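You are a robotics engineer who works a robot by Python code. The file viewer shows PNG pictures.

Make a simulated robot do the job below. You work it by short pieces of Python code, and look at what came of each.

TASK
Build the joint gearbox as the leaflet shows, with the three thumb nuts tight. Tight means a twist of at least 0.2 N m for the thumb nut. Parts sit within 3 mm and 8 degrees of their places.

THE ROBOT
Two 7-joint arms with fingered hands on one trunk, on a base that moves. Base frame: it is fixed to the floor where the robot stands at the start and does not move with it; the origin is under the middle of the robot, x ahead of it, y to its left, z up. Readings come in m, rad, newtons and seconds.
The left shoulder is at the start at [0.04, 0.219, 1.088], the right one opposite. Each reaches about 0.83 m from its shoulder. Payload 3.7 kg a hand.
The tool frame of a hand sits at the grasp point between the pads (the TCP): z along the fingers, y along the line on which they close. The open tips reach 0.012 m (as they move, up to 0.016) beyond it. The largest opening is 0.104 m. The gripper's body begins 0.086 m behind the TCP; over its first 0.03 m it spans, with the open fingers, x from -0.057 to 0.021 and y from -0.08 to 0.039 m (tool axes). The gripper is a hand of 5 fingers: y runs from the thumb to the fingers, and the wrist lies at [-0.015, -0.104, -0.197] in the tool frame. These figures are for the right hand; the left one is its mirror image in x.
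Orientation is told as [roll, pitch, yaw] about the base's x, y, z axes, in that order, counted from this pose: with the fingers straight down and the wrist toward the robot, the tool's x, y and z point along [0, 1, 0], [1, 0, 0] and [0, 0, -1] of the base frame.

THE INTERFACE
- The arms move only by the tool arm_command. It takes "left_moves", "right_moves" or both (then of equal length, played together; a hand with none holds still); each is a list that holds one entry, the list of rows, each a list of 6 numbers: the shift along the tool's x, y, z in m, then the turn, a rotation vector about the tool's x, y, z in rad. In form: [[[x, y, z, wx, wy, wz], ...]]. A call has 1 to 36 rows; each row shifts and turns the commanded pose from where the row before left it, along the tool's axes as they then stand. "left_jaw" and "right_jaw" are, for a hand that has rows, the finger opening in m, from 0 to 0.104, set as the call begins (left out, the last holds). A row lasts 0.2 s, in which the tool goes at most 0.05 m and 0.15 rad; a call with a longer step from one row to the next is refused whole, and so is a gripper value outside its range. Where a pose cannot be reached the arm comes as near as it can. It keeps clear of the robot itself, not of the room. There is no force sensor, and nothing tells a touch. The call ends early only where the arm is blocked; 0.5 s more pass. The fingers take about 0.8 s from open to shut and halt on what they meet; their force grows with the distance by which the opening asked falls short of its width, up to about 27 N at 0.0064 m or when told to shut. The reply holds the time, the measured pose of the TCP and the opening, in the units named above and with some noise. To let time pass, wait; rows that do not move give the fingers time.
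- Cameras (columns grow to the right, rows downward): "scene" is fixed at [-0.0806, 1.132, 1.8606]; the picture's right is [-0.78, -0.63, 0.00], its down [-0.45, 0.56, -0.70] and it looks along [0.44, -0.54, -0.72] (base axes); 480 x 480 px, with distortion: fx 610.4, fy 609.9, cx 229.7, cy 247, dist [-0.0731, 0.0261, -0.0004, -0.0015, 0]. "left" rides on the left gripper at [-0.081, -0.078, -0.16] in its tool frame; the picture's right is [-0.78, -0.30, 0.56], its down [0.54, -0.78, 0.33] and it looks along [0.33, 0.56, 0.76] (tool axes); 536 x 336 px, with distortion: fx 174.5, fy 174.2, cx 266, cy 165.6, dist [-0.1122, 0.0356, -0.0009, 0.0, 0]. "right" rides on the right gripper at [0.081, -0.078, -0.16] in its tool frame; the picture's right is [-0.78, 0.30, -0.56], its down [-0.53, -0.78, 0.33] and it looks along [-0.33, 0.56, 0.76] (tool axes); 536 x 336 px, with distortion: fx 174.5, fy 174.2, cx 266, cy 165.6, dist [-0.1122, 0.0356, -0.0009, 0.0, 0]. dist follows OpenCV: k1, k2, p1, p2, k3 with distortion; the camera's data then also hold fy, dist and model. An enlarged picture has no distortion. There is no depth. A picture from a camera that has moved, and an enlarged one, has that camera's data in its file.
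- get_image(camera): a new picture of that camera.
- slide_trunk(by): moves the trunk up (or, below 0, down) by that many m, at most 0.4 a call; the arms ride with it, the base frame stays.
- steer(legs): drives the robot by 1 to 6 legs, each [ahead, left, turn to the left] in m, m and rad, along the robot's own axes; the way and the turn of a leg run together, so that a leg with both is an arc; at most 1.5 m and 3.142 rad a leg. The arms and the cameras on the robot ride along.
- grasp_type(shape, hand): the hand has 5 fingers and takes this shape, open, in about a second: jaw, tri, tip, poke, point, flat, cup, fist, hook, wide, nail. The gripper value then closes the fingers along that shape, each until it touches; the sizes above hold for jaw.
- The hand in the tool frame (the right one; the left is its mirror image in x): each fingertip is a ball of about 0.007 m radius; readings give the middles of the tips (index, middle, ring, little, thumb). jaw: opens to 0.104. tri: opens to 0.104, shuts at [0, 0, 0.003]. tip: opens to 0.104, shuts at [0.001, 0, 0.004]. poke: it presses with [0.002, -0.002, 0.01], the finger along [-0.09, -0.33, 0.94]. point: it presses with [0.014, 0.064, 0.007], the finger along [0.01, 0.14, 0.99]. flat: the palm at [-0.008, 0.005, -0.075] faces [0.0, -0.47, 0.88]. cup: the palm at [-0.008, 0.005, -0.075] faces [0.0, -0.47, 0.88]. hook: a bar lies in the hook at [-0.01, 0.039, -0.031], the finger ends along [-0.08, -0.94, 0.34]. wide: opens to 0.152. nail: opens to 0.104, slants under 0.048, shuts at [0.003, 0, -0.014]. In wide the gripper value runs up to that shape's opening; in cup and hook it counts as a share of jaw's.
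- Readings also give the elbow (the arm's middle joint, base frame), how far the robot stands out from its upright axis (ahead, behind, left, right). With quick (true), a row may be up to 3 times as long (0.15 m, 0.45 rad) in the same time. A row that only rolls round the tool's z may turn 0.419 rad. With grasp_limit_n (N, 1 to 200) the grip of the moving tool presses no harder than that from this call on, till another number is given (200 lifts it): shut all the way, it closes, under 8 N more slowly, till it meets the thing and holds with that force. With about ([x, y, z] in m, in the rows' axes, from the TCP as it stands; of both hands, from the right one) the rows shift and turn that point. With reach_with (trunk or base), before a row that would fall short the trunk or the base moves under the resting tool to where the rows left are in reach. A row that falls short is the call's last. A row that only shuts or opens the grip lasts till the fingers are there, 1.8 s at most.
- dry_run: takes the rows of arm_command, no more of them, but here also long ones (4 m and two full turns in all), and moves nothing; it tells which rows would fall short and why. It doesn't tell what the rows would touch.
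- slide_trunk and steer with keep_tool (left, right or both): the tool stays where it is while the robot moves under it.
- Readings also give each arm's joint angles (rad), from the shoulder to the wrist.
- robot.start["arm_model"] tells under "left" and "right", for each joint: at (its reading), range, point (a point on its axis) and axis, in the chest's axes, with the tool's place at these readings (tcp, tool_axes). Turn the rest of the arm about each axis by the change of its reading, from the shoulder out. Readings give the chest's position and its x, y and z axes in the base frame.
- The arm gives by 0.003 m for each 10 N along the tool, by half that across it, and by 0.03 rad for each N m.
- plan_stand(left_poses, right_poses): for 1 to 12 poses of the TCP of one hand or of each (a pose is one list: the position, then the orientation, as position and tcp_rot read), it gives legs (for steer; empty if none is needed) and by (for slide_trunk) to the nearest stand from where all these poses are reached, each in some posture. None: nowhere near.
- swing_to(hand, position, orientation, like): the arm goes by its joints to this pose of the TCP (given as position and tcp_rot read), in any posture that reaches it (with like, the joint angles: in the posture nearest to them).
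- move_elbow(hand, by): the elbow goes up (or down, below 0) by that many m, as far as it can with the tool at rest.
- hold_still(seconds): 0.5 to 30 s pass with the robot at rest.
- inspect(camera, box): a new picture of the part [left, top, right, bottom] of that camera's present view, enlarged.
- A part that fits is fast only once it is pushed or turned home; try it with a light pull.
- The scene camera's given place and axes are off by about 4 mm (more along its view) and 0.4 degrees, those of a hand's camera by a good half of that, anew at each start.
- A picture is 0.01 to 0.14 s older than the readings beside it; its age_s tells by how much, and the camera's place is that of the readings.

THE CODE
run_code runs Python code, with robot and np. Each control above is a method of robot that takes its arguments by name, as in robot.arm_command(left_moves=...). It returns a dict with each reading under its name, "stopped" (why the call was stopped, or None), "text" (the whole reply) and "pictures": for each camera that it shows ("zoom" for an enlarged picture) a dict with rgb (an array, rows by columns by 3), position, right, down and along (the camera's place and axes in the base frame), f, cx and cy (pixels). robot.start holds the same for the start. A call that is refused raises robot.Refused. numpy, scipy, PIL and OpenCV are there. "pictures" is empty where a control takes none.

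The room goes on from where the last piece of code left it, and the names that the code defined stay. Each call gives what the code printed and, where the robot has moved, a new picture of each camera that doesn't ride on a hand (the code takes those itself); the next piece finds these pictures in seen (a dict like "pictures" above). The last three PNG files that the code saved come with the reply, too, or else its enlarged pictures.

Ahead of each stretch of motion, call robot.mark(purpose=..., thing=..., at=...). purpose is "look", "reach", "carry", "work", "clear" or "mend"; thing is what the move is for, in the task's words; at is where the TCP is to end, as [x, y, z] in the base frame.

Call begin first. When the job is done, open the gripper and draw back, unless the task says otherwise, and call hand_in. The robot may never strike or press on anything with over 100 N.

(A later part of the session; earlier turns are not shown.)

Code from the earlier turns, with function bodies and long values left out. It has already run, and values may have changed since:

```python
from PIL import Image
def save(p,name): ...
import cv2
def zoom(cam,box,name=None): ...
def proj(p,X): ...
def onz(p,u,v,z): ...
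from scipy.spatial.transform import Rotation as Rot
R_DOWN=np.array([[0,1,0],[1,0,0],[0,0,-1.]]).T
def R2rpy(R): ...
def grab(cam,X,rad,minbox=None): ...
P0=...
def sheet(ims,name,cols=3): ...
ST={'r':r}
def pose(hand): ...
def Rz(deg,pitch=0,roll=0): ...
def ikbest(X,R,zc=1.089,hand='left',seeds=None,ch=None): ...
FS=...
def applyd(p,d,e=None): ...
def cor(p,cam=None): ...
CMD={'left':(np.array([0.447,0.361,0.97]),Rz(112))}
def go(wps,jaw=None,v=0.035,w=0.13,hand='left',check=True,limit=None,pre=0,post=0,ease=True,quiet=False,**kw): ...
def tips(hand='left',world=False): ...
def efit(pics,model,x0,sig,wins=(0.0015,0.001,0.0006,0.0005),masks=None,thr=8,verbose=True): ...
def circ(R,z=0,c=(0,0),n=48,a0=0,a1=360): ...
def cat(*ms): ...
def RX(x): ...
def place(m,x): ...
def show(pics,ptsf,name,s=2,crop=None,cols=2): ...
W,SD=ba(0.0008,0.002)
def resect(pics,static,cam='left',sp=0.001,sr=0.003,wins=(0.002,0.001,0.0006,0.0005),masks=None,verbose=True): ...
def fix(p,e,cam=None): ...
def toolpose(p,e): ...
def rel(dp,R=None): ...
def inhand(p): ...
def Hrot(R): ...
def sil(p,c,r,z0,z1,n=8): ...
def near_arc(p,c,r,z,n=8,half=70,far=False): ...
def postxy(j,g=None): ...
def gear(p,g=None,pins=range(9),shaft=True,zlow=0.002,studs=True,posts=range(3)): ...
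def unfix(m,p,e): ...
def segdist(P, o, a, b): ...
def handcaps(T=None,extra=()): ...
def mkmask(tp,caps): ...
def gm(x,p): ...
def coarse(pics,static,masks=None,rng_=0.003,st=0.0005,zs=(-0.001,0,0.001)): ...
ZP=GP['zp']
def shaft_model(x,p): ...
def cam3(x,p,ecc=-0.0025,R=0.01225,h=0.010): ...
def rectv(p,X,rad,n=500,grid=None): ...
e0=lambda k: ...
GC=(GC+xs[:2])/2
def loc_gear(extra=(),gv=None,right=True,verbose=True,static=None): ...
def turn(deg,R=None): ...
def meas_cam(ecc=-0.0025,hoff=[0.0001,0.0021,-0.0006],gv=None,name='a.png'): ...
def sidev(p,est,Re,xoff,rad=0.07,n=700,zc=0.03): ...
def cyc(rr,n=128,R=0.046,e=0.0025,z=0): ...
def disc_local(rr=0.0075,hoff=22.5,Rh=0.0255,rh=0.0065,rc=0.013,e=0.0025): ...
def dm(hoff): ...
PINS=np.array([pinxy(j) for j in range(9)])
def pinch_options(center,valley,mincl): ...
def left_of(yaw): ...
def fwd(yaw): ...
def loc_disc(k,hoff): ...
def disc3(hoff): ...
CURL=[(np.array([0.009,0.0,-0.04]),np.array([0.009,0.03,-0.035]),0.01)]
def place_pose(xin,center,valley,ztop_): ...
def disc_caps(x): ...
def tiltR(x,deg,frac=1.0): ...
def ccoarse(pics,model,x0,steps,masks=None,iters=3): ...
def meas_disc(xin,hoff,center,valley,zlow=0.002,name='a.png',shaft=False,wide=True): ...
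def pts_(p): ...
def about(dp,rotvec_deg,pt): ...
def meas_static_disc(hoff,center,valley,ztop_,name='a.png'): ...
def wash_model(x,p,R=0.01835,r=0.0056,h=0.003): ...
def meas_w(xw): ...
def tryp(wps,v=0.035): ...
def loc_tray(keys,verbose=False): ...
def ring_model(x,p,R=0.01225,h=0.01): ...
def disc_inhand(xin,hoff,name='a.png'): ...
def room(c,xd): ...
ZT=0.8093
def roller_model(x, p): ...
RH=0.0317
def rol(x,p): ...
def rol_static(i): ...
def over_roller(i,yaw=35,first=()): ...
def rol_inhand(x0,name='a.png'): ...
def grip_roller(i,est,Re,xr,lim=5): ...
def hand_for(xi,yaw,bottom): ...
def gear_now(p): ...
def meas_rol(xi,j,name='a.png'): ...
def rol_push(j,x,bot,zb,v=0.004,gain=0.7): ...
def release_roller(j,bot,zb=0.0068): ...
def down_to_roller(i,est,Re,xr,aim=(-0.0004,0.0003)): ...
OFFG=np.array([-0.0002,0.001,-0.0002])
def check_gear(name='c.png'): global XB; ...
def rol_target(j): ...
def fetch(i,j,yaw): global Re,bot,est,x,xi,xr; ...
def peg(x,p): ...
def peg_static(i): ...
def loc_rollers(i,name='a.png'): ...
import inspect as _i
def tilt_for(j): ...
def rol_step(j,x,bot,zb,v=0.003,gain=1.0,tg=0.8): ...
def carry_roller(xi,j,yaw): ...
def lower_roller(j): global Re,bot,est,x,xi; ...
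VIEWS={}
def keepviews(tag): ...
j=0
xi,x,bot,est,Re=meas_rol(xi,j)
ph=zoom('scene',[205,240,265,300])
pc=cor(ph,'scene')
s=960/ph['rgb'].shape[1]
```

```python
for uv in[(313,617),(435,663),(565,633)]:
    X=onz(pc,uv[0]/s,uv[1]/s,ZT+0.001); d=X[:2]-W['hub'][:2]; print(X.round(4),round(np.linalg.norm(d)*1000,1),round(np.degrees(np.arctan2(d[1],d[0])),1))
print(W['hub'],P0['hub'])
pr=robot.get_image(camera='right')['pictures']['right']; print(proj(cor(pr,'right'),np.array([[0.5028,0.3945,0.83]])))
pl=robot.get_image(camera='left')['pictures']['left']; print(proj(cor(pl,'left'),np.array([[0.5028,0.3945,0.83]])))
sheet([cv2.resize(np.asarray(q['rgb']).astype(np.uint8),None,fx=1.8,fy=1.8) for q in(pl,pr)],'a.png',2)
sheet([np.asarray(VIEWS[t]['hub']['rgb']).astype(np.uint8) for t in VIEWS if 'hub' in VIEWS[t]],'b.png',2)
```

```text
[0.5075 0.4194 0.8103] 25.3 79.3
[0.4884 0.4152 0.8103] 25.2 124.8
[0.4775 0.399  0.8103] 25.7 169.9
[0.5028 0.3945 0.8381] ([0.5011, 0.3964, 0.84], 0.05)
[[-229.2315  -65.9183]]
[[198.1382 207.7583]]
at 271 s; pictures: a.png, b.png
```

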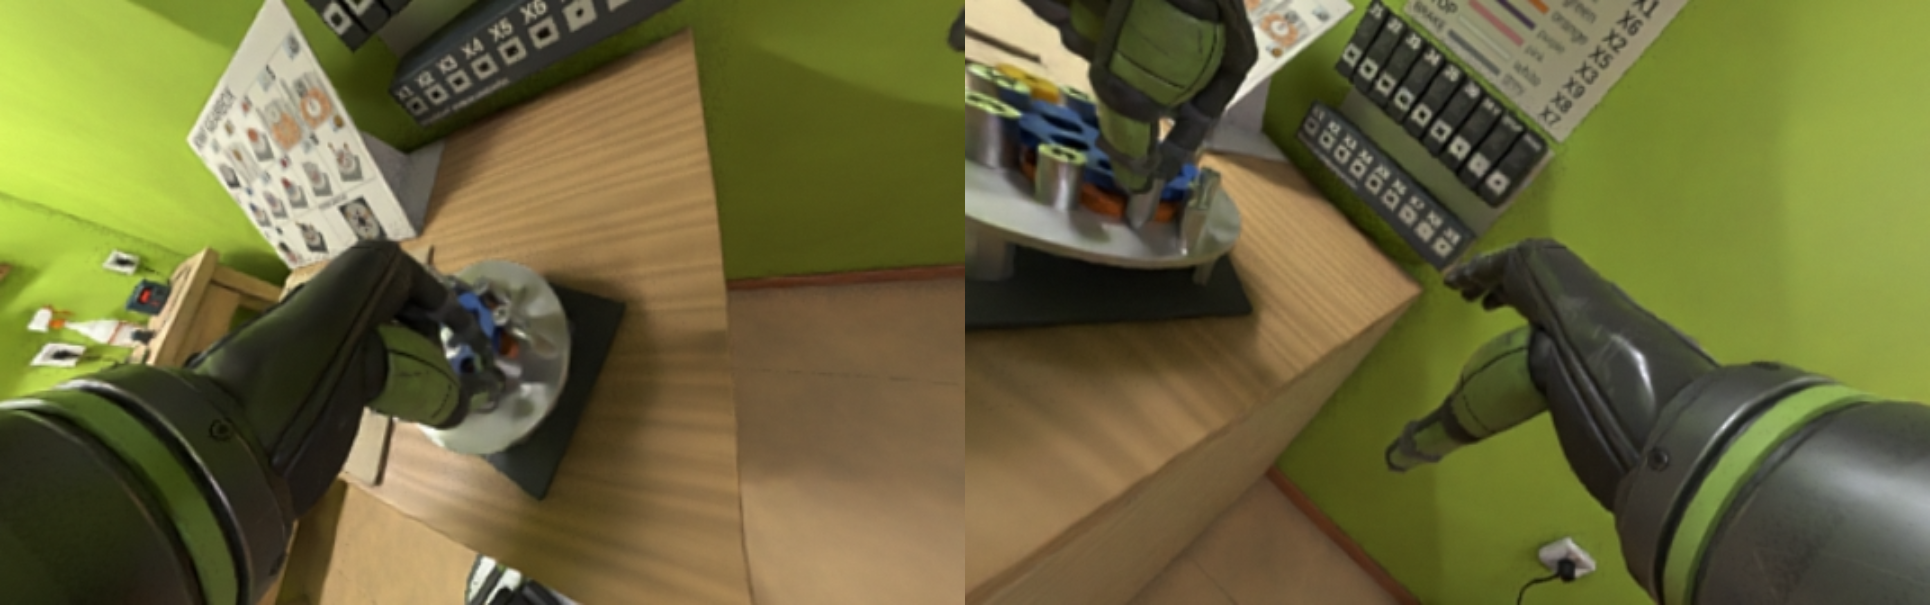

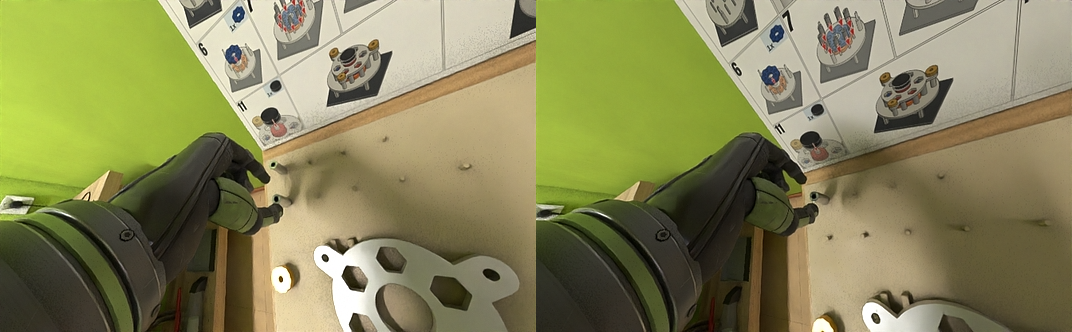

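```python
def hubm(h,p,pins=True):
    # h: cx,cy,zf(top of flange),ang,Rf,tf,Rb,hb,rs,hs,Rp,rp
    c=h[:2]; zf=h[2]
    ms=[near_arc(p,c,h[4],zf,60,140),near_arc(p,c,h[4],zf-h[5],30,80),circ(h[6],zf+h[7],c,48),sil(p,c,h[6],zf+0.004,zf+h[7]-0.001,6),near_arc(p,c,h[8],zf+h[7],8,70),sil(p,c,h[8],zf+h[7]+0.001,zf+h[9]-0.003,4),circ(h[8]-0.001,zf+h[9],c,16)]
    if pins:
        for k in(1,2,3):
            a=h[3]+k*np.pi/4; q=c+h[10]*np.array([np.cos(a),np.sin(a)]); ms+=[sil(p,q,h[11],ZT+0.003,ZT+0.009,6),near_arc(p,q,h[11],ZT+0.002,5,60)]
    return cat(*ms)
h0=np.array([0.5028,0.3945,0.8381,np.radians(34.6),0.0326,0.007,0.018,0.020,0.006,0.0325,0.0255,0.0032])
hh=efit([pc],hubm,h0,[.001,.001,0,.02,.001,.002,.001,.002,.001,.002,0,.001],wins=(0.002,0.001,0.0006,0.0005)); print(np.degrees(hh[3]))
show([pc],lambda p:hubm(hh,p)[0],'a.png',s=2)
```

```text
fit [0.5025 0.3946 0.8381 0.5942 0.0328 0.0073 0.0179 0.0219 0.0058 0.0333 0.0255 0.0029] sd(e-3) [0.07 0.08 0.   3.51 0.05 0.16 0.06 0.13 0.08 0.19 0.   0.06] inl [0.81]
34.04767997946515
at 271 s; pictures: a.png
```

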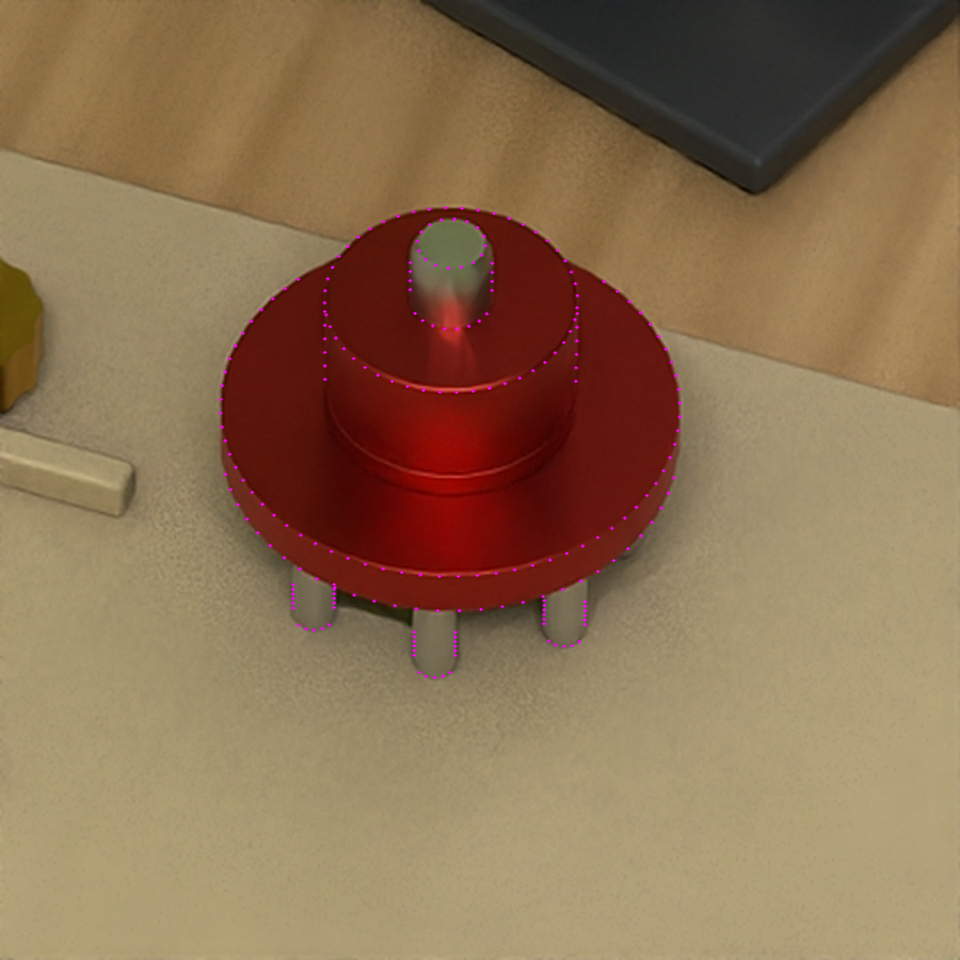

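```python
print([ (j_['range']) for j_ in robot.start['arm_model']['left']['joints']] if 'joints' in robot.start['arm_model']['left'] else robot.start['arm_model']['left'].keys())
HX=np.array([hh[0],hh[1],0.8526])
for yw in(20,35,50,65,80):
    print(yw,ikbest(HX,Rz(yw),1.088,seeds=FS),'|',ikbest(np.r_[GC,0.906],Rz(yw-12),1.088,seeds=FS))
```

```text
dict_keys(['at', 'range', 'point', 'axis', 'slides', 'tcp', 'tool_axes'])
20 (np.float64(0.27), array([ 1.37,  1.04, -1.49,  2.24, -2.35,  1.55, -1.59]), array([0.27, 0.64, 1.06])) | (np.float64(0.61), array([ 1.74,  0.47, -1.73,  1.78, -2.09,  1.39, -1.61]), array([0.39, 0.5 , 1.13]))
35 (np.float64(0.31), array([ 1.68,  0.93, -1.84,  2.2 , -2.24,  1.6 , -1.21]), array([0.31, 0.62, 1.11])) | (np.float64(0.45), array([ 2.03,  0.28, -2.11,  1.72, -1.83,  1.26, -1.26]), array([0.38, 0.45, 1.22]))
50 (np.float64(0.26), array([ 1.68,  0.83, -1.84,  2.13, -2.14,  1.75, -0.97]), array([0.33, 0.6 , 1.11])) | (np.float64(0.48), array([ 2.  ,  0.21, -2.08,  1.62, -1.76,  1.42, -1.09]), array([0.39, 0.42, 1.21]))
65 (np.float64(0.28), array([ 2.03,  0.6 , -2.28,  2.04, -1.82,  1.53, -0.62]), array([0.35, 0.54, 1.2 ])) | (np.float64(0.45), array([ 2.  ,  0.12, -2.11,  1.5 , -1.62,  1.52, -0.93]), array([0.39, 0.39, 1.21]))
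80 (np.float64(0.34), array([ 1.98,  0.56, -2.22,  1.93, -1.68,  1.63, -0.47]), array([0.36, 0.53, 1.19])) | (np.float64(0.38), array([ 1.98,  0.04, -2.13,  1.35, -1.49,  1.62, -0.79]), array([0.4 , 0.37, 1.21]))
at 271 s; pictures: none, as the robot has not moved
```

```python
first=release_roller(0,bot,0.0085)
HX=np.array([hh[0],hh[1],0.8526]); robot.mark(purpose='reach',thing='red hub',at=[float(v) for v in HX])
p=CMD['left'][0]; mid=0.5*p+0.5*HX; mid[2]=0.958
go(first+[(mid,Rz(40)),(HX+[0.004,-0.008,0.07],Rz(32)),(HX+[0,0.001,0.045],Rz(32))],v=0.036)
ST['r']=robot.grasp_type(shape='tri',hand='left'); print(ST['r']['left_gripper_width'],tips())
ps=check_gear()
pl=grab('left',[hh[0],hh[1],0.84],0.05); show([cor(pl)],lambda p:hubm(hh,p,False)[0],'a.png',s=2)
```

```text
t 275.7 n 10 stop None pos [0.5031 0.3958 0.8989] err mm [0.6 0.2 1.3] rot err [0.07 0.11 0.03] w 0.0213 q [ 1.95  0.94 -1.96  2.23 -2.07  1.55 -1.27]
0.0963 [[-0.0083  0.057   0.0036]
 [ 0.0083  0.0538  0.0039]
 [ 0.0247 -0.0072 -0.0542]
 [ 0.0367 -0.0077 -0.062 ]
 [ 0.0001 -0.0591  0.0024]]
blue [-0.6   2.34] 0.08 room [np.float64(7.8), np.float64(8.11), np.float64(8.41), np.float64(8.61), np.float64(8.45), np.float64(7.65), np.float64(7.29), np.float64(7.31), np.float64(7.51)]
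at 278 s; pictures: scene, c.png, a.png
```

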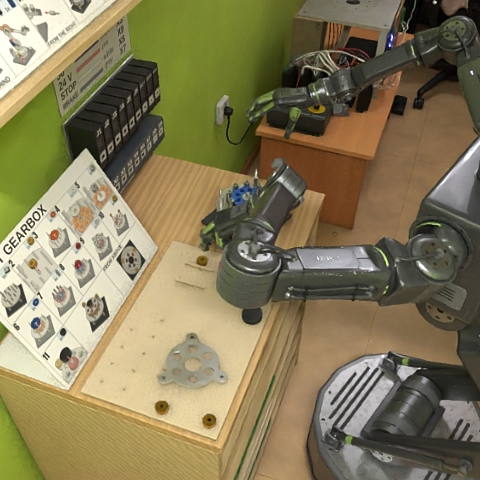

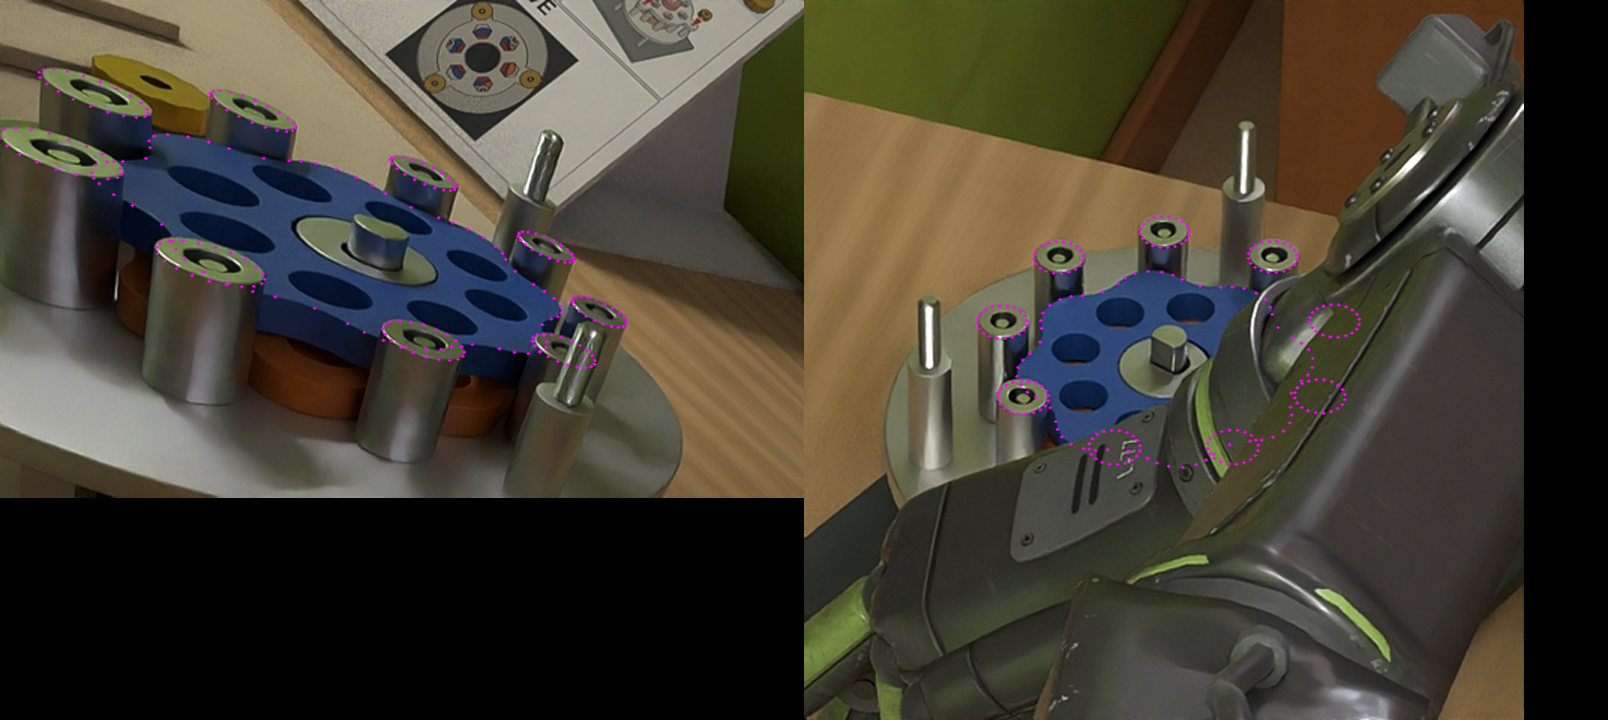

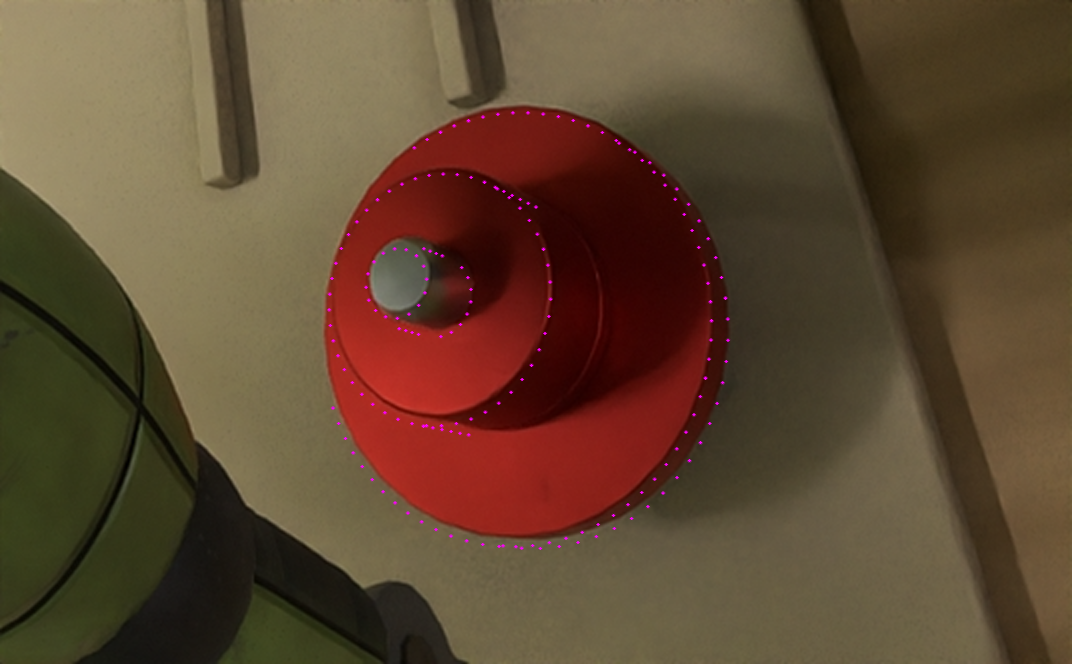

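```python
def loc_part(model,X,rad,name='a.png',extra=(),zs=(0,),srch=0.004):
    mk=mkmask(pose('left'),handcaps(extra=extra)); p=grab('left',X,rad)
    d=coarse([cor(p)],model,mk,srch,zs=zs); pre=applyd(p,np.zeros(6),np.r_[-d,0,0,0])
    e=resect([pre],model,sp=0.0012,sr=0.002,wins=(0.0012,0.0008,0.0005),masks=mk,verbose=True); e[:3]-=d
    est,Re=toolpose(p,e); print('true',est.round(4),'true-cmd',((est-CMD['left'][0])*1000).round(1),'rot',np.degrees(Rot.from_matrix(Re@CMD['left'][1].T).as_rotvec()).round(2))
    show([fix(p,e)],lambda q:model(q)[0],name,s=1.5); return est,Re,e
est,Re,e=loc_part(lambda p:hubm(hh,p,False),[hh[0],hh[1],0.84],0.05)
off=0.5*(est-CMD['left'][0])+0.5*np.array([0.0009,-0.0013,0.0008])
go([(HX-off,Rz(32))],jaw=0.054,v=0.014,post=1); print(tips())
est,Re,e=loc_part(lambda p:hubm(hh,p,False),[hh[0],hh[1],0.845],0.045); print('hub in hand',(Hrot(Re).T@(HX-est)*1000).round(1))
```

```text
fit [-0.0002 -0.0005  0.0011  0.0006  0.0004  0.    ] sd(e-3) [0.39 0.37 0.31 1.63 1.55 1.97] inl [0.76]
true [0.5017 0.3957 0.8977] true-cmd [-0.8  0.1  0.1] rot [ 0.03 -0.01 -0.07]
t 282.0 n 6 stop None pos [0.503  0.3953 0.8536] err mm [0.5 0.1 1.5] rot err [0.07 0.11 0.03] w 0.0517 q [ 1.86  0.92 -2.04  2.22 -2.19  1.49 -1.19]
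[[-0.0094  0.0332  0.0046]
 [ 0.0084  0.0331  0.0041]
 [ 0.0254 -0.0068 -0.0565]
 [ 0.0361 -0.0077 -0.0626]
 [-0.0003 -0.0316  0.0035]]
fit [ 0.     -0.0002 -0.0002  0.0007  0.0005 -0.    ] sd(e-3) [0.34 0.33 0.27 1.71 1.69 1.97] inl [0.55]
true [0.5023 0.395  0.8527] true-cmd [-0.2 -0.2  0.6] rot [ 0.12 -0.01  0.07]
hub in hand [-0.  -0.4 -0.1]
at 282 s; pictures: scene, a.png
```

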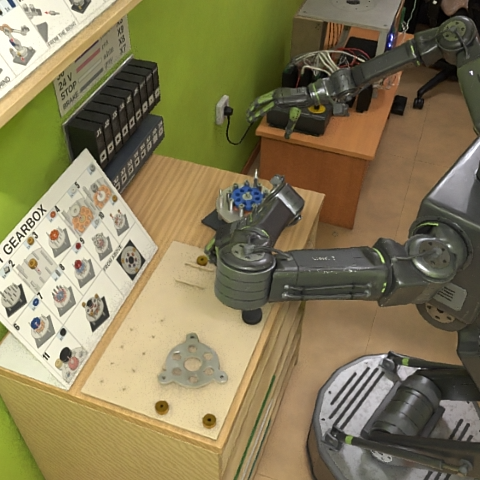

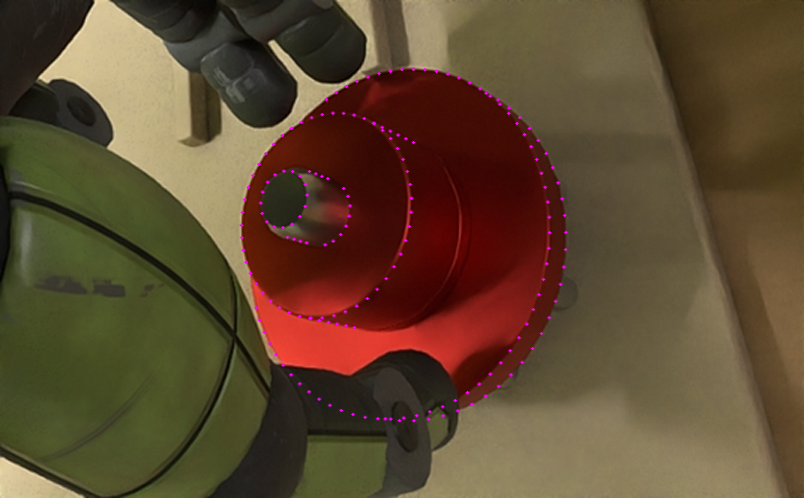

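```python
def hubx(x,p,pins=True,skip=()):
    "x: pose of the flange-top centre (xyz, yaw of pin 0, tilt x, tilt y)"
    R=RX(x); q={'position':R.T@(p['position']-x[:3])}; c=(0,0); h=hh
    ms=[near_arc(q,c,h[4],0,60,130),near_arc(q,c,h[4],-h[5],30,75),circ(h[6],h[7],c,48),sil(q,c,h[6],0.004,h[7]-0.001,6),near_arc(q,c,h[8],h[7],8,70),sil(q,c,h[8],h[7]+0.001,h[9]-0.003,4),circ(h[8]-0.001,h[9],c,16)]
    if pins:
        L=0.0288
        for k in range(8):
            a=k*np.pi/4; pc_=0.0255*np.array([np.cos(a),np.sin(a)]); P,T=cat(sil(q,pc_,0.00295,-L+0.003,-h[5]-0.001,10),near_arc(q,pc_,0.0029,-L+0.002,6,60))
            C=q['position']; t=(-h[5]-P[:,2])/(C[2]-P[:,2]); Q=P+(C-P)*t[:,None]; ok=np.hypot(Q[:,0],Q[:,1])>h[4]+0.0007
            if pc_@C[:2]>0 and ok.any(): ms.append((P[ok],T[ok]))
    return place(cat(*ms),x)
def frozen(model,x0,**kw):
    "model with visibility fixed at x0"
    cache={}
    def m(x,p):
        if id(p) not in cache:
            P,T=model(x0,p,**kw); R=RX(x0); cache[id(p)]=((P-x0[:3])@R,T@R)
        return place(cache[id(p)],x)
    return m
def hub_inhand(x0,name='a.png'):
    p=inhand(cor(grab('left',pose('left')[0]+[0,0,-0.012],0.045))); mk=mkmask((np.zeros(3),R_DOWN),handcaps())
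    x=efit([p],frozen(hubx,x0),x0,[.001,.001,.001,.02,.02,.02],wins=(0.0015,0.001,0.0006,0.0005),masks=mk)
    print('in hand mm',(x[:3]*1000).round(2),'deg',np.degrees(x[3:]).round(2)); show([p],lambda q:hubx(x,q)[0],name,s=1.5); return x
yh=R2rpy(Re)[2]; x0=np.r_[Hrot(Re).T@(np.r_[hh[:3]]-est),hh[3]-yh,0,0]
xb4=hub_inhand(x0,'b.png'); _=check_gear()
go([],jaw=0.0,limit=12,post=1); print(tips())
robot.mark(purpose='carry',thing='red hub',at=[float(GC[0]),float(GC[1]),0.906])
go([rel([0,0,0.006]),rel([0,0,0.036])],v=0.010)
xh=hub_inhand(xb4)
```

```text
fit [-0.0001 -0.0005 -0.0147  0.0353 -0.0048  0.0009] sd(e-3) [0.13 0.08 0.24 9.34 3.22 3.27] inl [0.59]
in hand mm [ -0.09  -0.55 -14.67] deg [ 2.02 -0.28  0.05]
blue [-0.69  2.11] 0.2 room [np.float64(7.56), np.float64(7.97), np.float64(8.39), np.float64(8.74), np.float64(8.71), np.float64(7.73), np.float64(7.18), np.float64(7.08), np.float64(7.25)]
t 283.7 n 1 stop None pos [0.5028 0.3953 0.8534] err mm [0.3 0.1 1.3] rot err [0.07 0.11 0.03] w 0.0281 q [ 1.86  0.92 -2.04  2.22 -2.19  1.49 -1.19]
[[-0.0093  0.0194  0.0043]
 [ 0.0092  0.02    0.0038]
 [ 0.0249 -0.0072 -0.0604]
 [ 0.0365 -0.0085 -0.066 ]
 [-0.0003 -0.0225  0.0034]]
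t 285.1 n 5 stop None pos [0.5014 0.3961 0.8908] err mm [-1.1  0.9  2.7] rot err [0.04 0.16 0.03] w 0.0274 q [ 1.94  0.93 -1.98  2.23 -2.09  1.53 -1.25]
fit [-0.0003 -0.0008 -0.0145  0.0342 -0.0062 -0.    ] sd(e-3) [0.1  0.09 0.24 6.84 2.99 2.98] inl [0.59]
in hand mm [ -0.28  -0.79 -14.54] deg [ 1.96 -0.35 -0.  ]
at 285 s; pictures: scene, b.png, c.png, a.png
```

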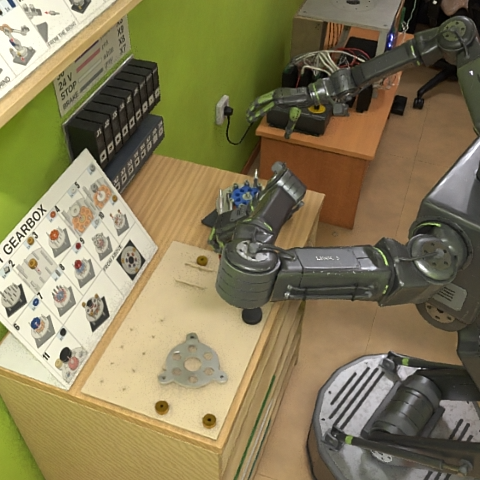

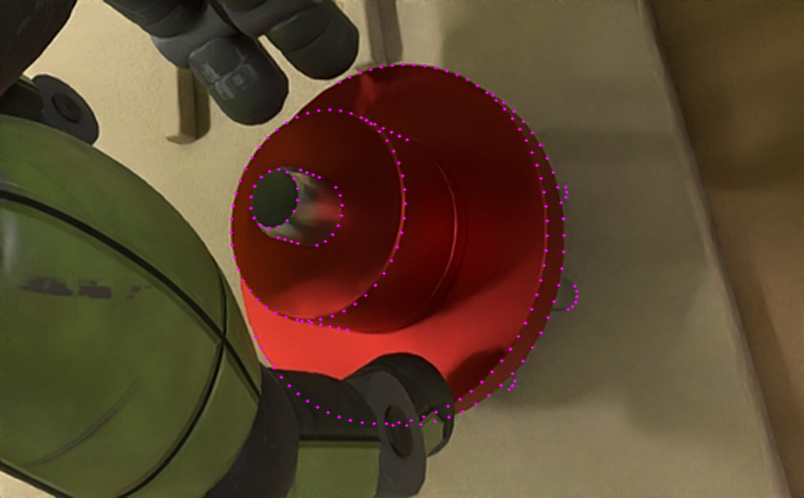

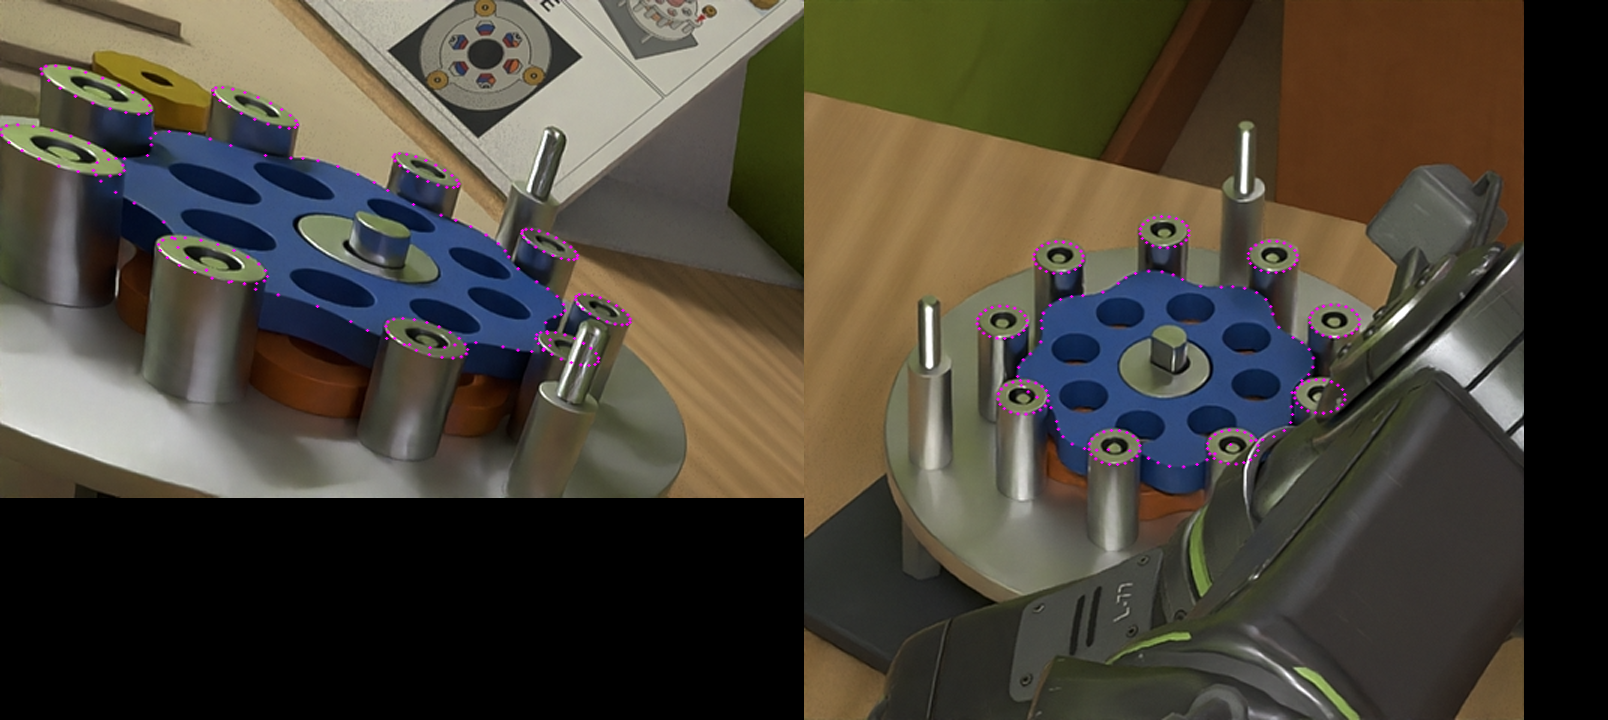

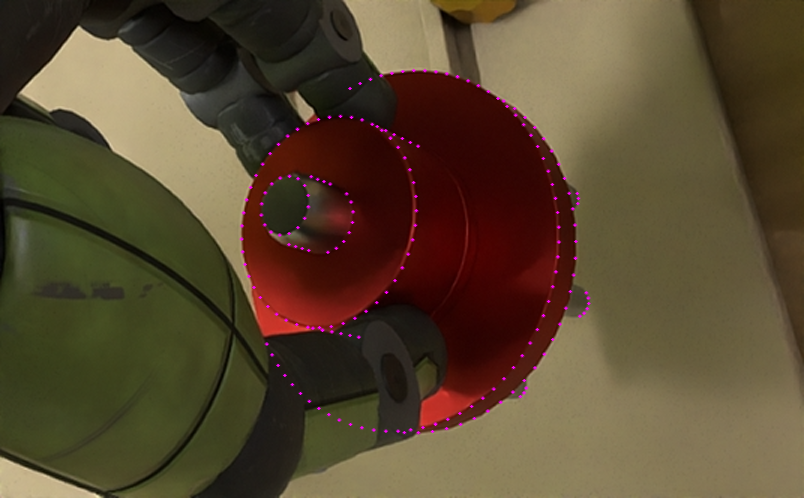

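```python
HANG=np.radians(22.2); HL=0.0288
def gear_all(p,disc=True,shaft=False):
    ms=[gear(p,pins=[],shaft=shaft,zlow=0.025)]
    for j in range(9): ms+=[circ(0.0068,ZP+RH,PINS[j],14)]
    return cat(*ms)
def hand_to(xi,xw):
    "hand pose that puts the in-hand pose xi at the world pose xw"
    Rh=RX(xw)@RX(xi).T; return xw[:3]-Rh@xi[:3],Rh@R_DOWN
def meas_hub(xi,name='a.png'):
    ex=CURL+[(np.array([0,0,-0.018]),np.array([0,0,0.02]),0.019),(np.array([0,0,0.018]),np.array([0,0,0.02]),0.033)]
    g=loc_gear(ex,static=gear_all,verbose=False); est,Re=g['tool']; c=est+[0,0,-0.02]
    lf=fix(grab('left',c,0.045),g['left']); rf=fix(grab('right',c,0.04),g['right'])
    Rw=Hrot(Re)@RX(xi); ax=Rw@[0,0,1]; x0=np.r_[est+Hrot(Re)@xi[:3],np.arctan2(Rw[1,0],Rw[0,0]),-ax[1],ax[0]]
    mk=mkmask((est,Re),handcaps())
    x=efit([lf,rf],frozen(hubx,x0),x0,[.001,.001,.001,.02,.015,.015],wins=(0.0015,0.001,0.0006,0.0005),masks=mk); bot=x[:3]+RX(x)@[0,0,-HL]
    Rn=Hrot(Re).T@RX(x); ax=Rn@[0,0,1]; xn=np.r_[Hrot(Re).T@(x[:3]-est),np.arctan2(Rn[1,0],Rn[0,0]),-ax[1],ax[0]]
    print('pins centre-GC mm',((bot[:2]-GC)*1000).round(2),'flange',((x[:2]-GC)*1000).round(2),'pin ends over plate',round((bot[2]-ZP)*1000,2),'angle err',round(np.degrees(x[3]-HANG),2),'tilt',np.degrees(x[4:]).round(2),'| in hand',(xn[:3]*1000).round(2),np.degrees(xn[3:]).round(1))
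    show([lf,rf],lambda p:hubx(x,p)[0],name,s=1.7); return xn,x,bot,est,Re
hov,Rp=hand_to(xh,np.r_[GC[0]-0.0002,GC[1]+0.0002,ZP+0.029+HL,HANG,0,0]); print(hov,np.degrees(R2rpy(Rp)))
p=CMD['left'][0]; m1=0.85*p+0.15*hov; m1[2]=0.945; m2=0.4*p+0.6*hov; m2[2]=0.982
go([(m1,Rz(30)),(m2,Rz(24)),(hov+[-0.003,0.006,0.036],Rp),(hov+OFFG+[0,0,0.016],Rp),(hov+OFFG,Rp)],v=0.028,post=2)
xh,x,bot,est,Re=meas_hub(xh)
z=zoom('scene',[205,240,265,300]); save(z,'b.png')
```

```text
[0.593  0.2267 0.9311] [ 0.3536  0.0025 20.2422]
t 288.4 n 13 stop None pos [0.5945 0.2288 0.933 ] err mm [1.7 1.1 2.1] rot err [-0.03  0.23  0.27] w 0.0274 q [ 1.91  0.39 -1.85  1.73 -1.93  1.46 -1.41]
true [0.5936 0.2267 0.9313] true-cmd mm [ 0.8 -0.9  0.4] rot [0.05 0.27 0.27]
fit [ 0.5936  0.2264  0.9163  0.3883 -0.0011  0.0065] sd(e-3) [0.04 0.06 0.07 3.55 2.42 1.74] inl [0.58, 0.56]
pins centre-GC mm [0.24 0.69] flange [0.43 0.72] pin ends over plate 28.7 angle err 0.05 tilt [-0.06  0.37] | in hand [ -0.    -0.42 -15.  ] [ 1.7 -0.4  0.1]
at 288 s; pictures: scene, a.png, b.png
```

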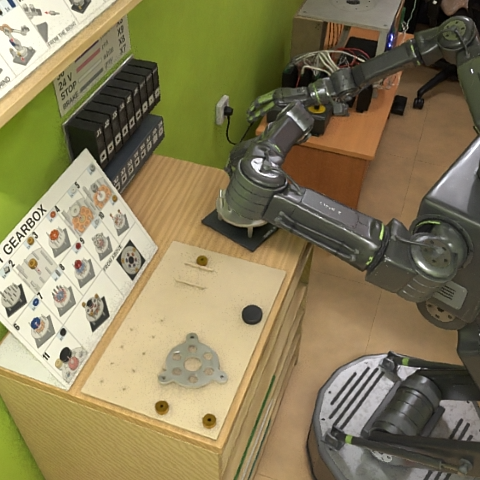

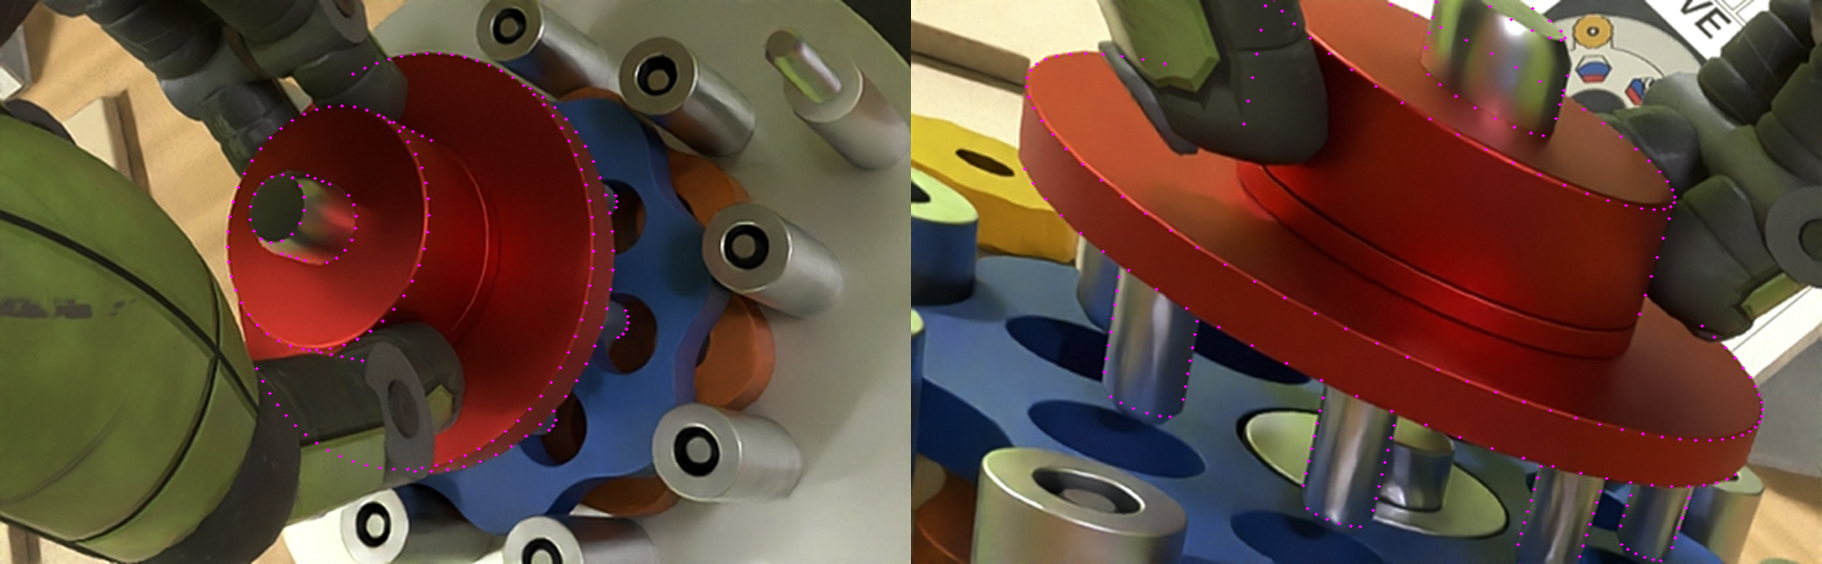

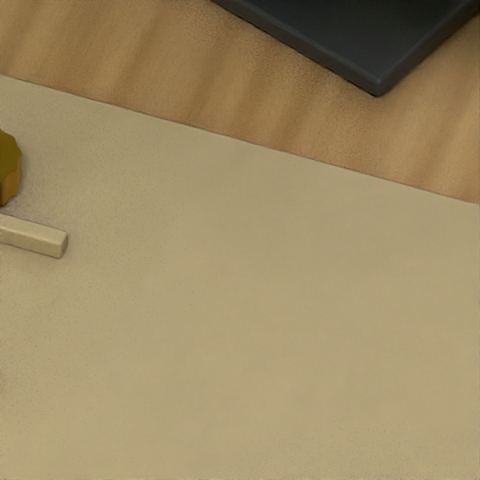

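```python
d=GC-0.5*(bot[:2]+x[:2])
go([about([d[0],d[1],-0.003],[0,-0.3,0],x[:3]),about([d[0],d[1],ZP+0.013-bot[2]],[0,-0.3,0],x[:3])],v=0.005); xh,x,bot,est,Re=meas_hub(xh)
```

```text
t 289.7 n 5 stop None pos [0.5937 0.2279 0.9176] err mm [1.3 0.9 2.4] rot err [-0.04  0.22  0.27] w 0.0274 q [ 1.88  0.38 -1.87  1.74 -1.96  1.45 -1.38]
true [0.5926 0.2264 0.9165] true-cmd mm [ 0.2 -0.6  1.3] rot [0.13 0.22 0.12]
fit [ 0.5926  0.226   0.9015  0.3852 -0.0038 -0.0018] sd(e-3) [0.04 0.07 0.09 3.79 3.12 2.2 ] inl [0.49, 0.51]
pins centre-GC mm [-0.5   0.22] flange [-0.55  0.33] pin ends over plate 13.89 angle err -0.13 tilt [-0.22 -0.1 ] | in hand [ -0.14  -0.44 -15.  ] [ 1.7 -0.7  0.1]
at 290 s; pictures: scene, a.png
```

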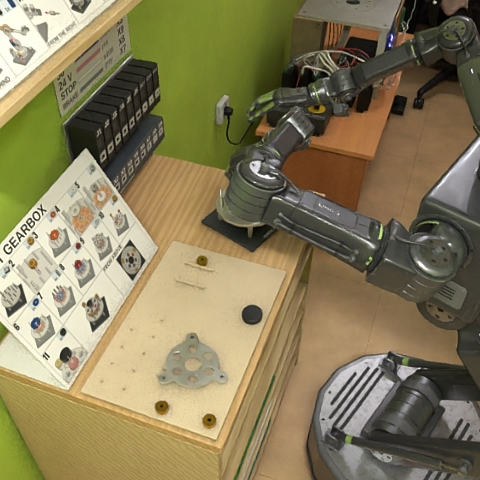

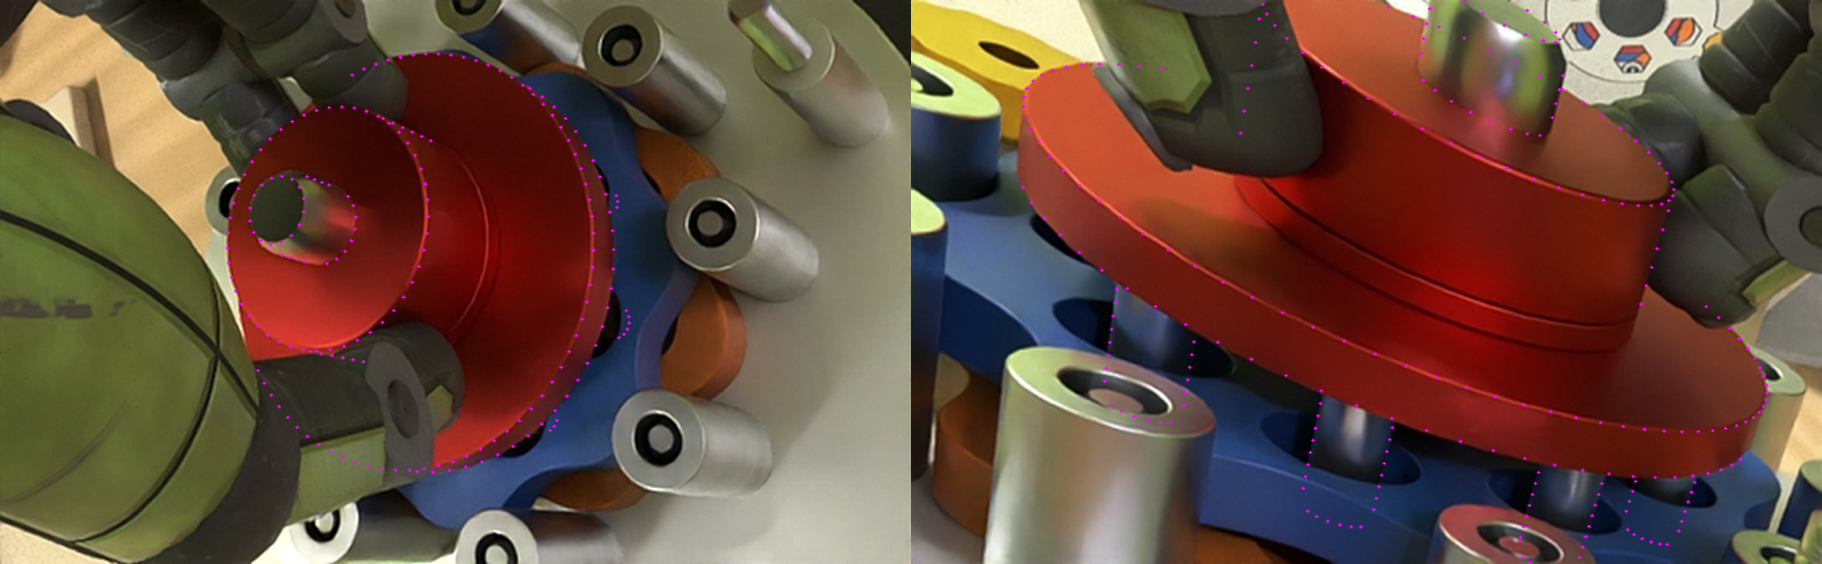

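```python
d=(GC-x[:2])*0.8
go([rel([d[0],d[1],-0.001]),rel([d[0],d[1],-0.006])],v=0.003); xh,x,bot,est,Re=meas_hub(xh)
```

```text
t 290.7 n 4 stop None pos [0.5932 0.2271 0.9111] err mm [0.4 0.4 1.9] rot err [-0.    0.11  0.27] w 0.0274 q [ 1.87  0.38 -1.87  1.74 -1.98  1.44 -1.37]
true [0.5933 0.2259 0.9106] true-cmd mm [ 0.5 -0.8  1.4] rot [0.18 0.22 0.18]
fit [0.5934 0.2254 0.896  0.3888 0.0023 0.0016] sd(e-3) [0.05 0.06 0.08 5.28 2.74 2.11] inl [0.58, 0.45]
pins centre-GC mm [ 0.13 -0.2 ] flange [ 0.18 -0.27] pin ends over plate 8.4 angle err 0.08 tilt [0.13 0.09] | in hand [ -0.13  -0.57 -14.61] [ 1.9 -0.3  0.2]
at 291 s; pictures: scene, a.png
```

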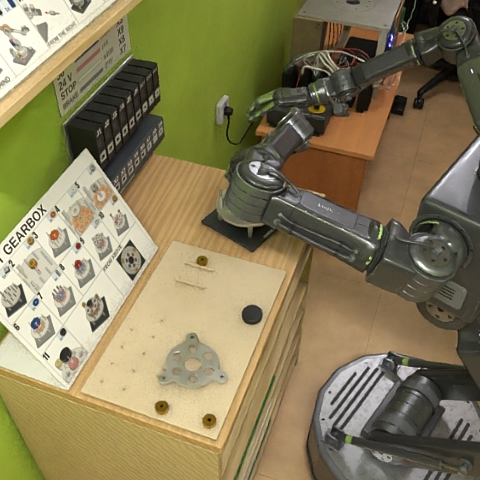

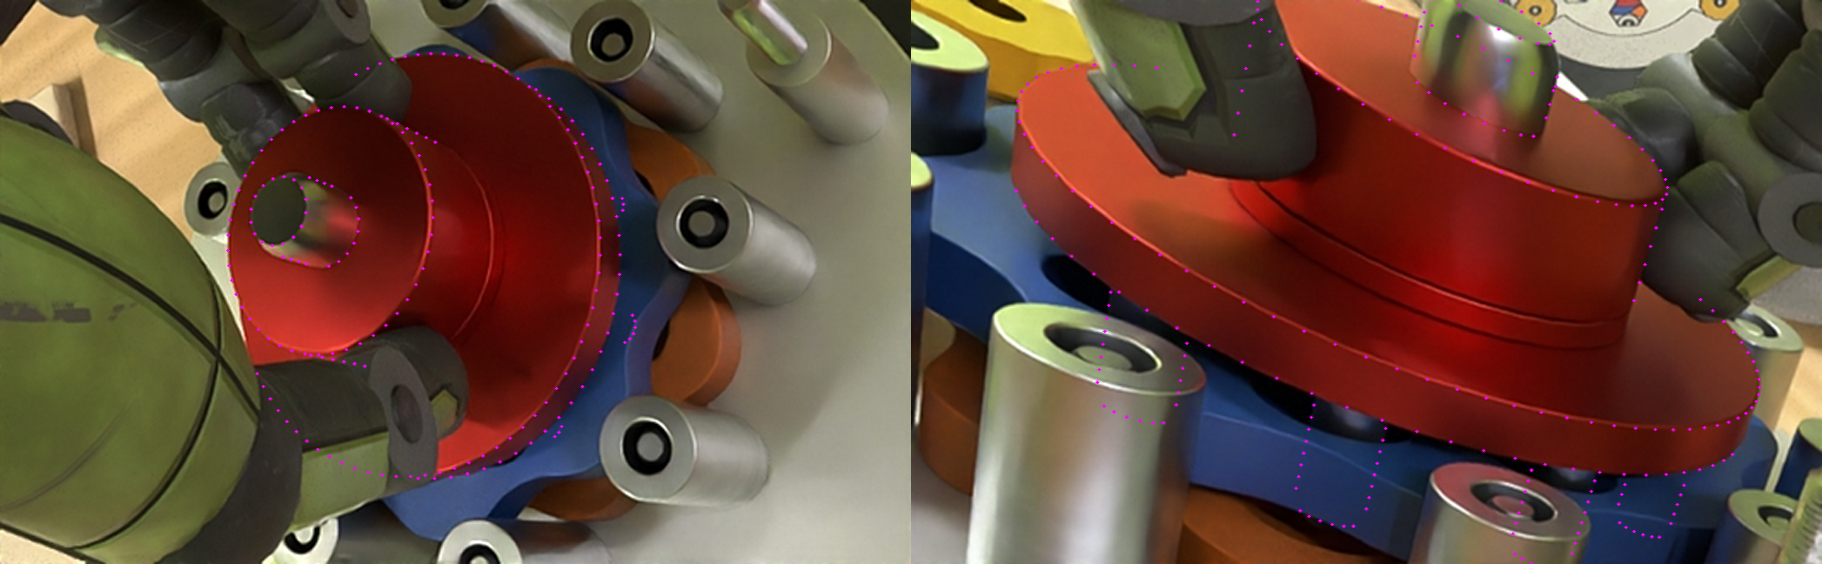

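```python
go([rel([0,0,-0.0062])],v=0.003); xh,x,bot,est,Re=meas_hub(xh); print('flange top',(x[2]-ZP)*1000)
```

```text
t 291.7 n 4 stop None pos [0.5942 0.227  0.9063] err mm [1.4 0.3 3.3] rot err [-0.    0.11  0.27] w 0.0279 q [ 1.86  0.38 -1.88  1.75 -1.99  1.44 -1.36]
true [0.5927 0.2263 0.9051] true-cmd mm [-0.1 -0.4  2.1] rot [0.1  0.18 0.16]
fit [ 0.5927  0.2258  0.8906  0.3867 -0.0034  0.002 ] sd(e-3) [0.05 0.07 0.09 5.45 2.93 2.33] inl [0.56, 0.39]
pins centre-GC mm [-0.59  0.04] flange [-0.53  0.13] pin ends over plate 2.96 angle err -0.05 tilt [-0.19  0.12] | in hand [ -0.23  -0.51 -14.57] [ 1.8 -0.6  0.3]
flange top 31.76032751568625
at 292 s; pictures: scene, a.png
```

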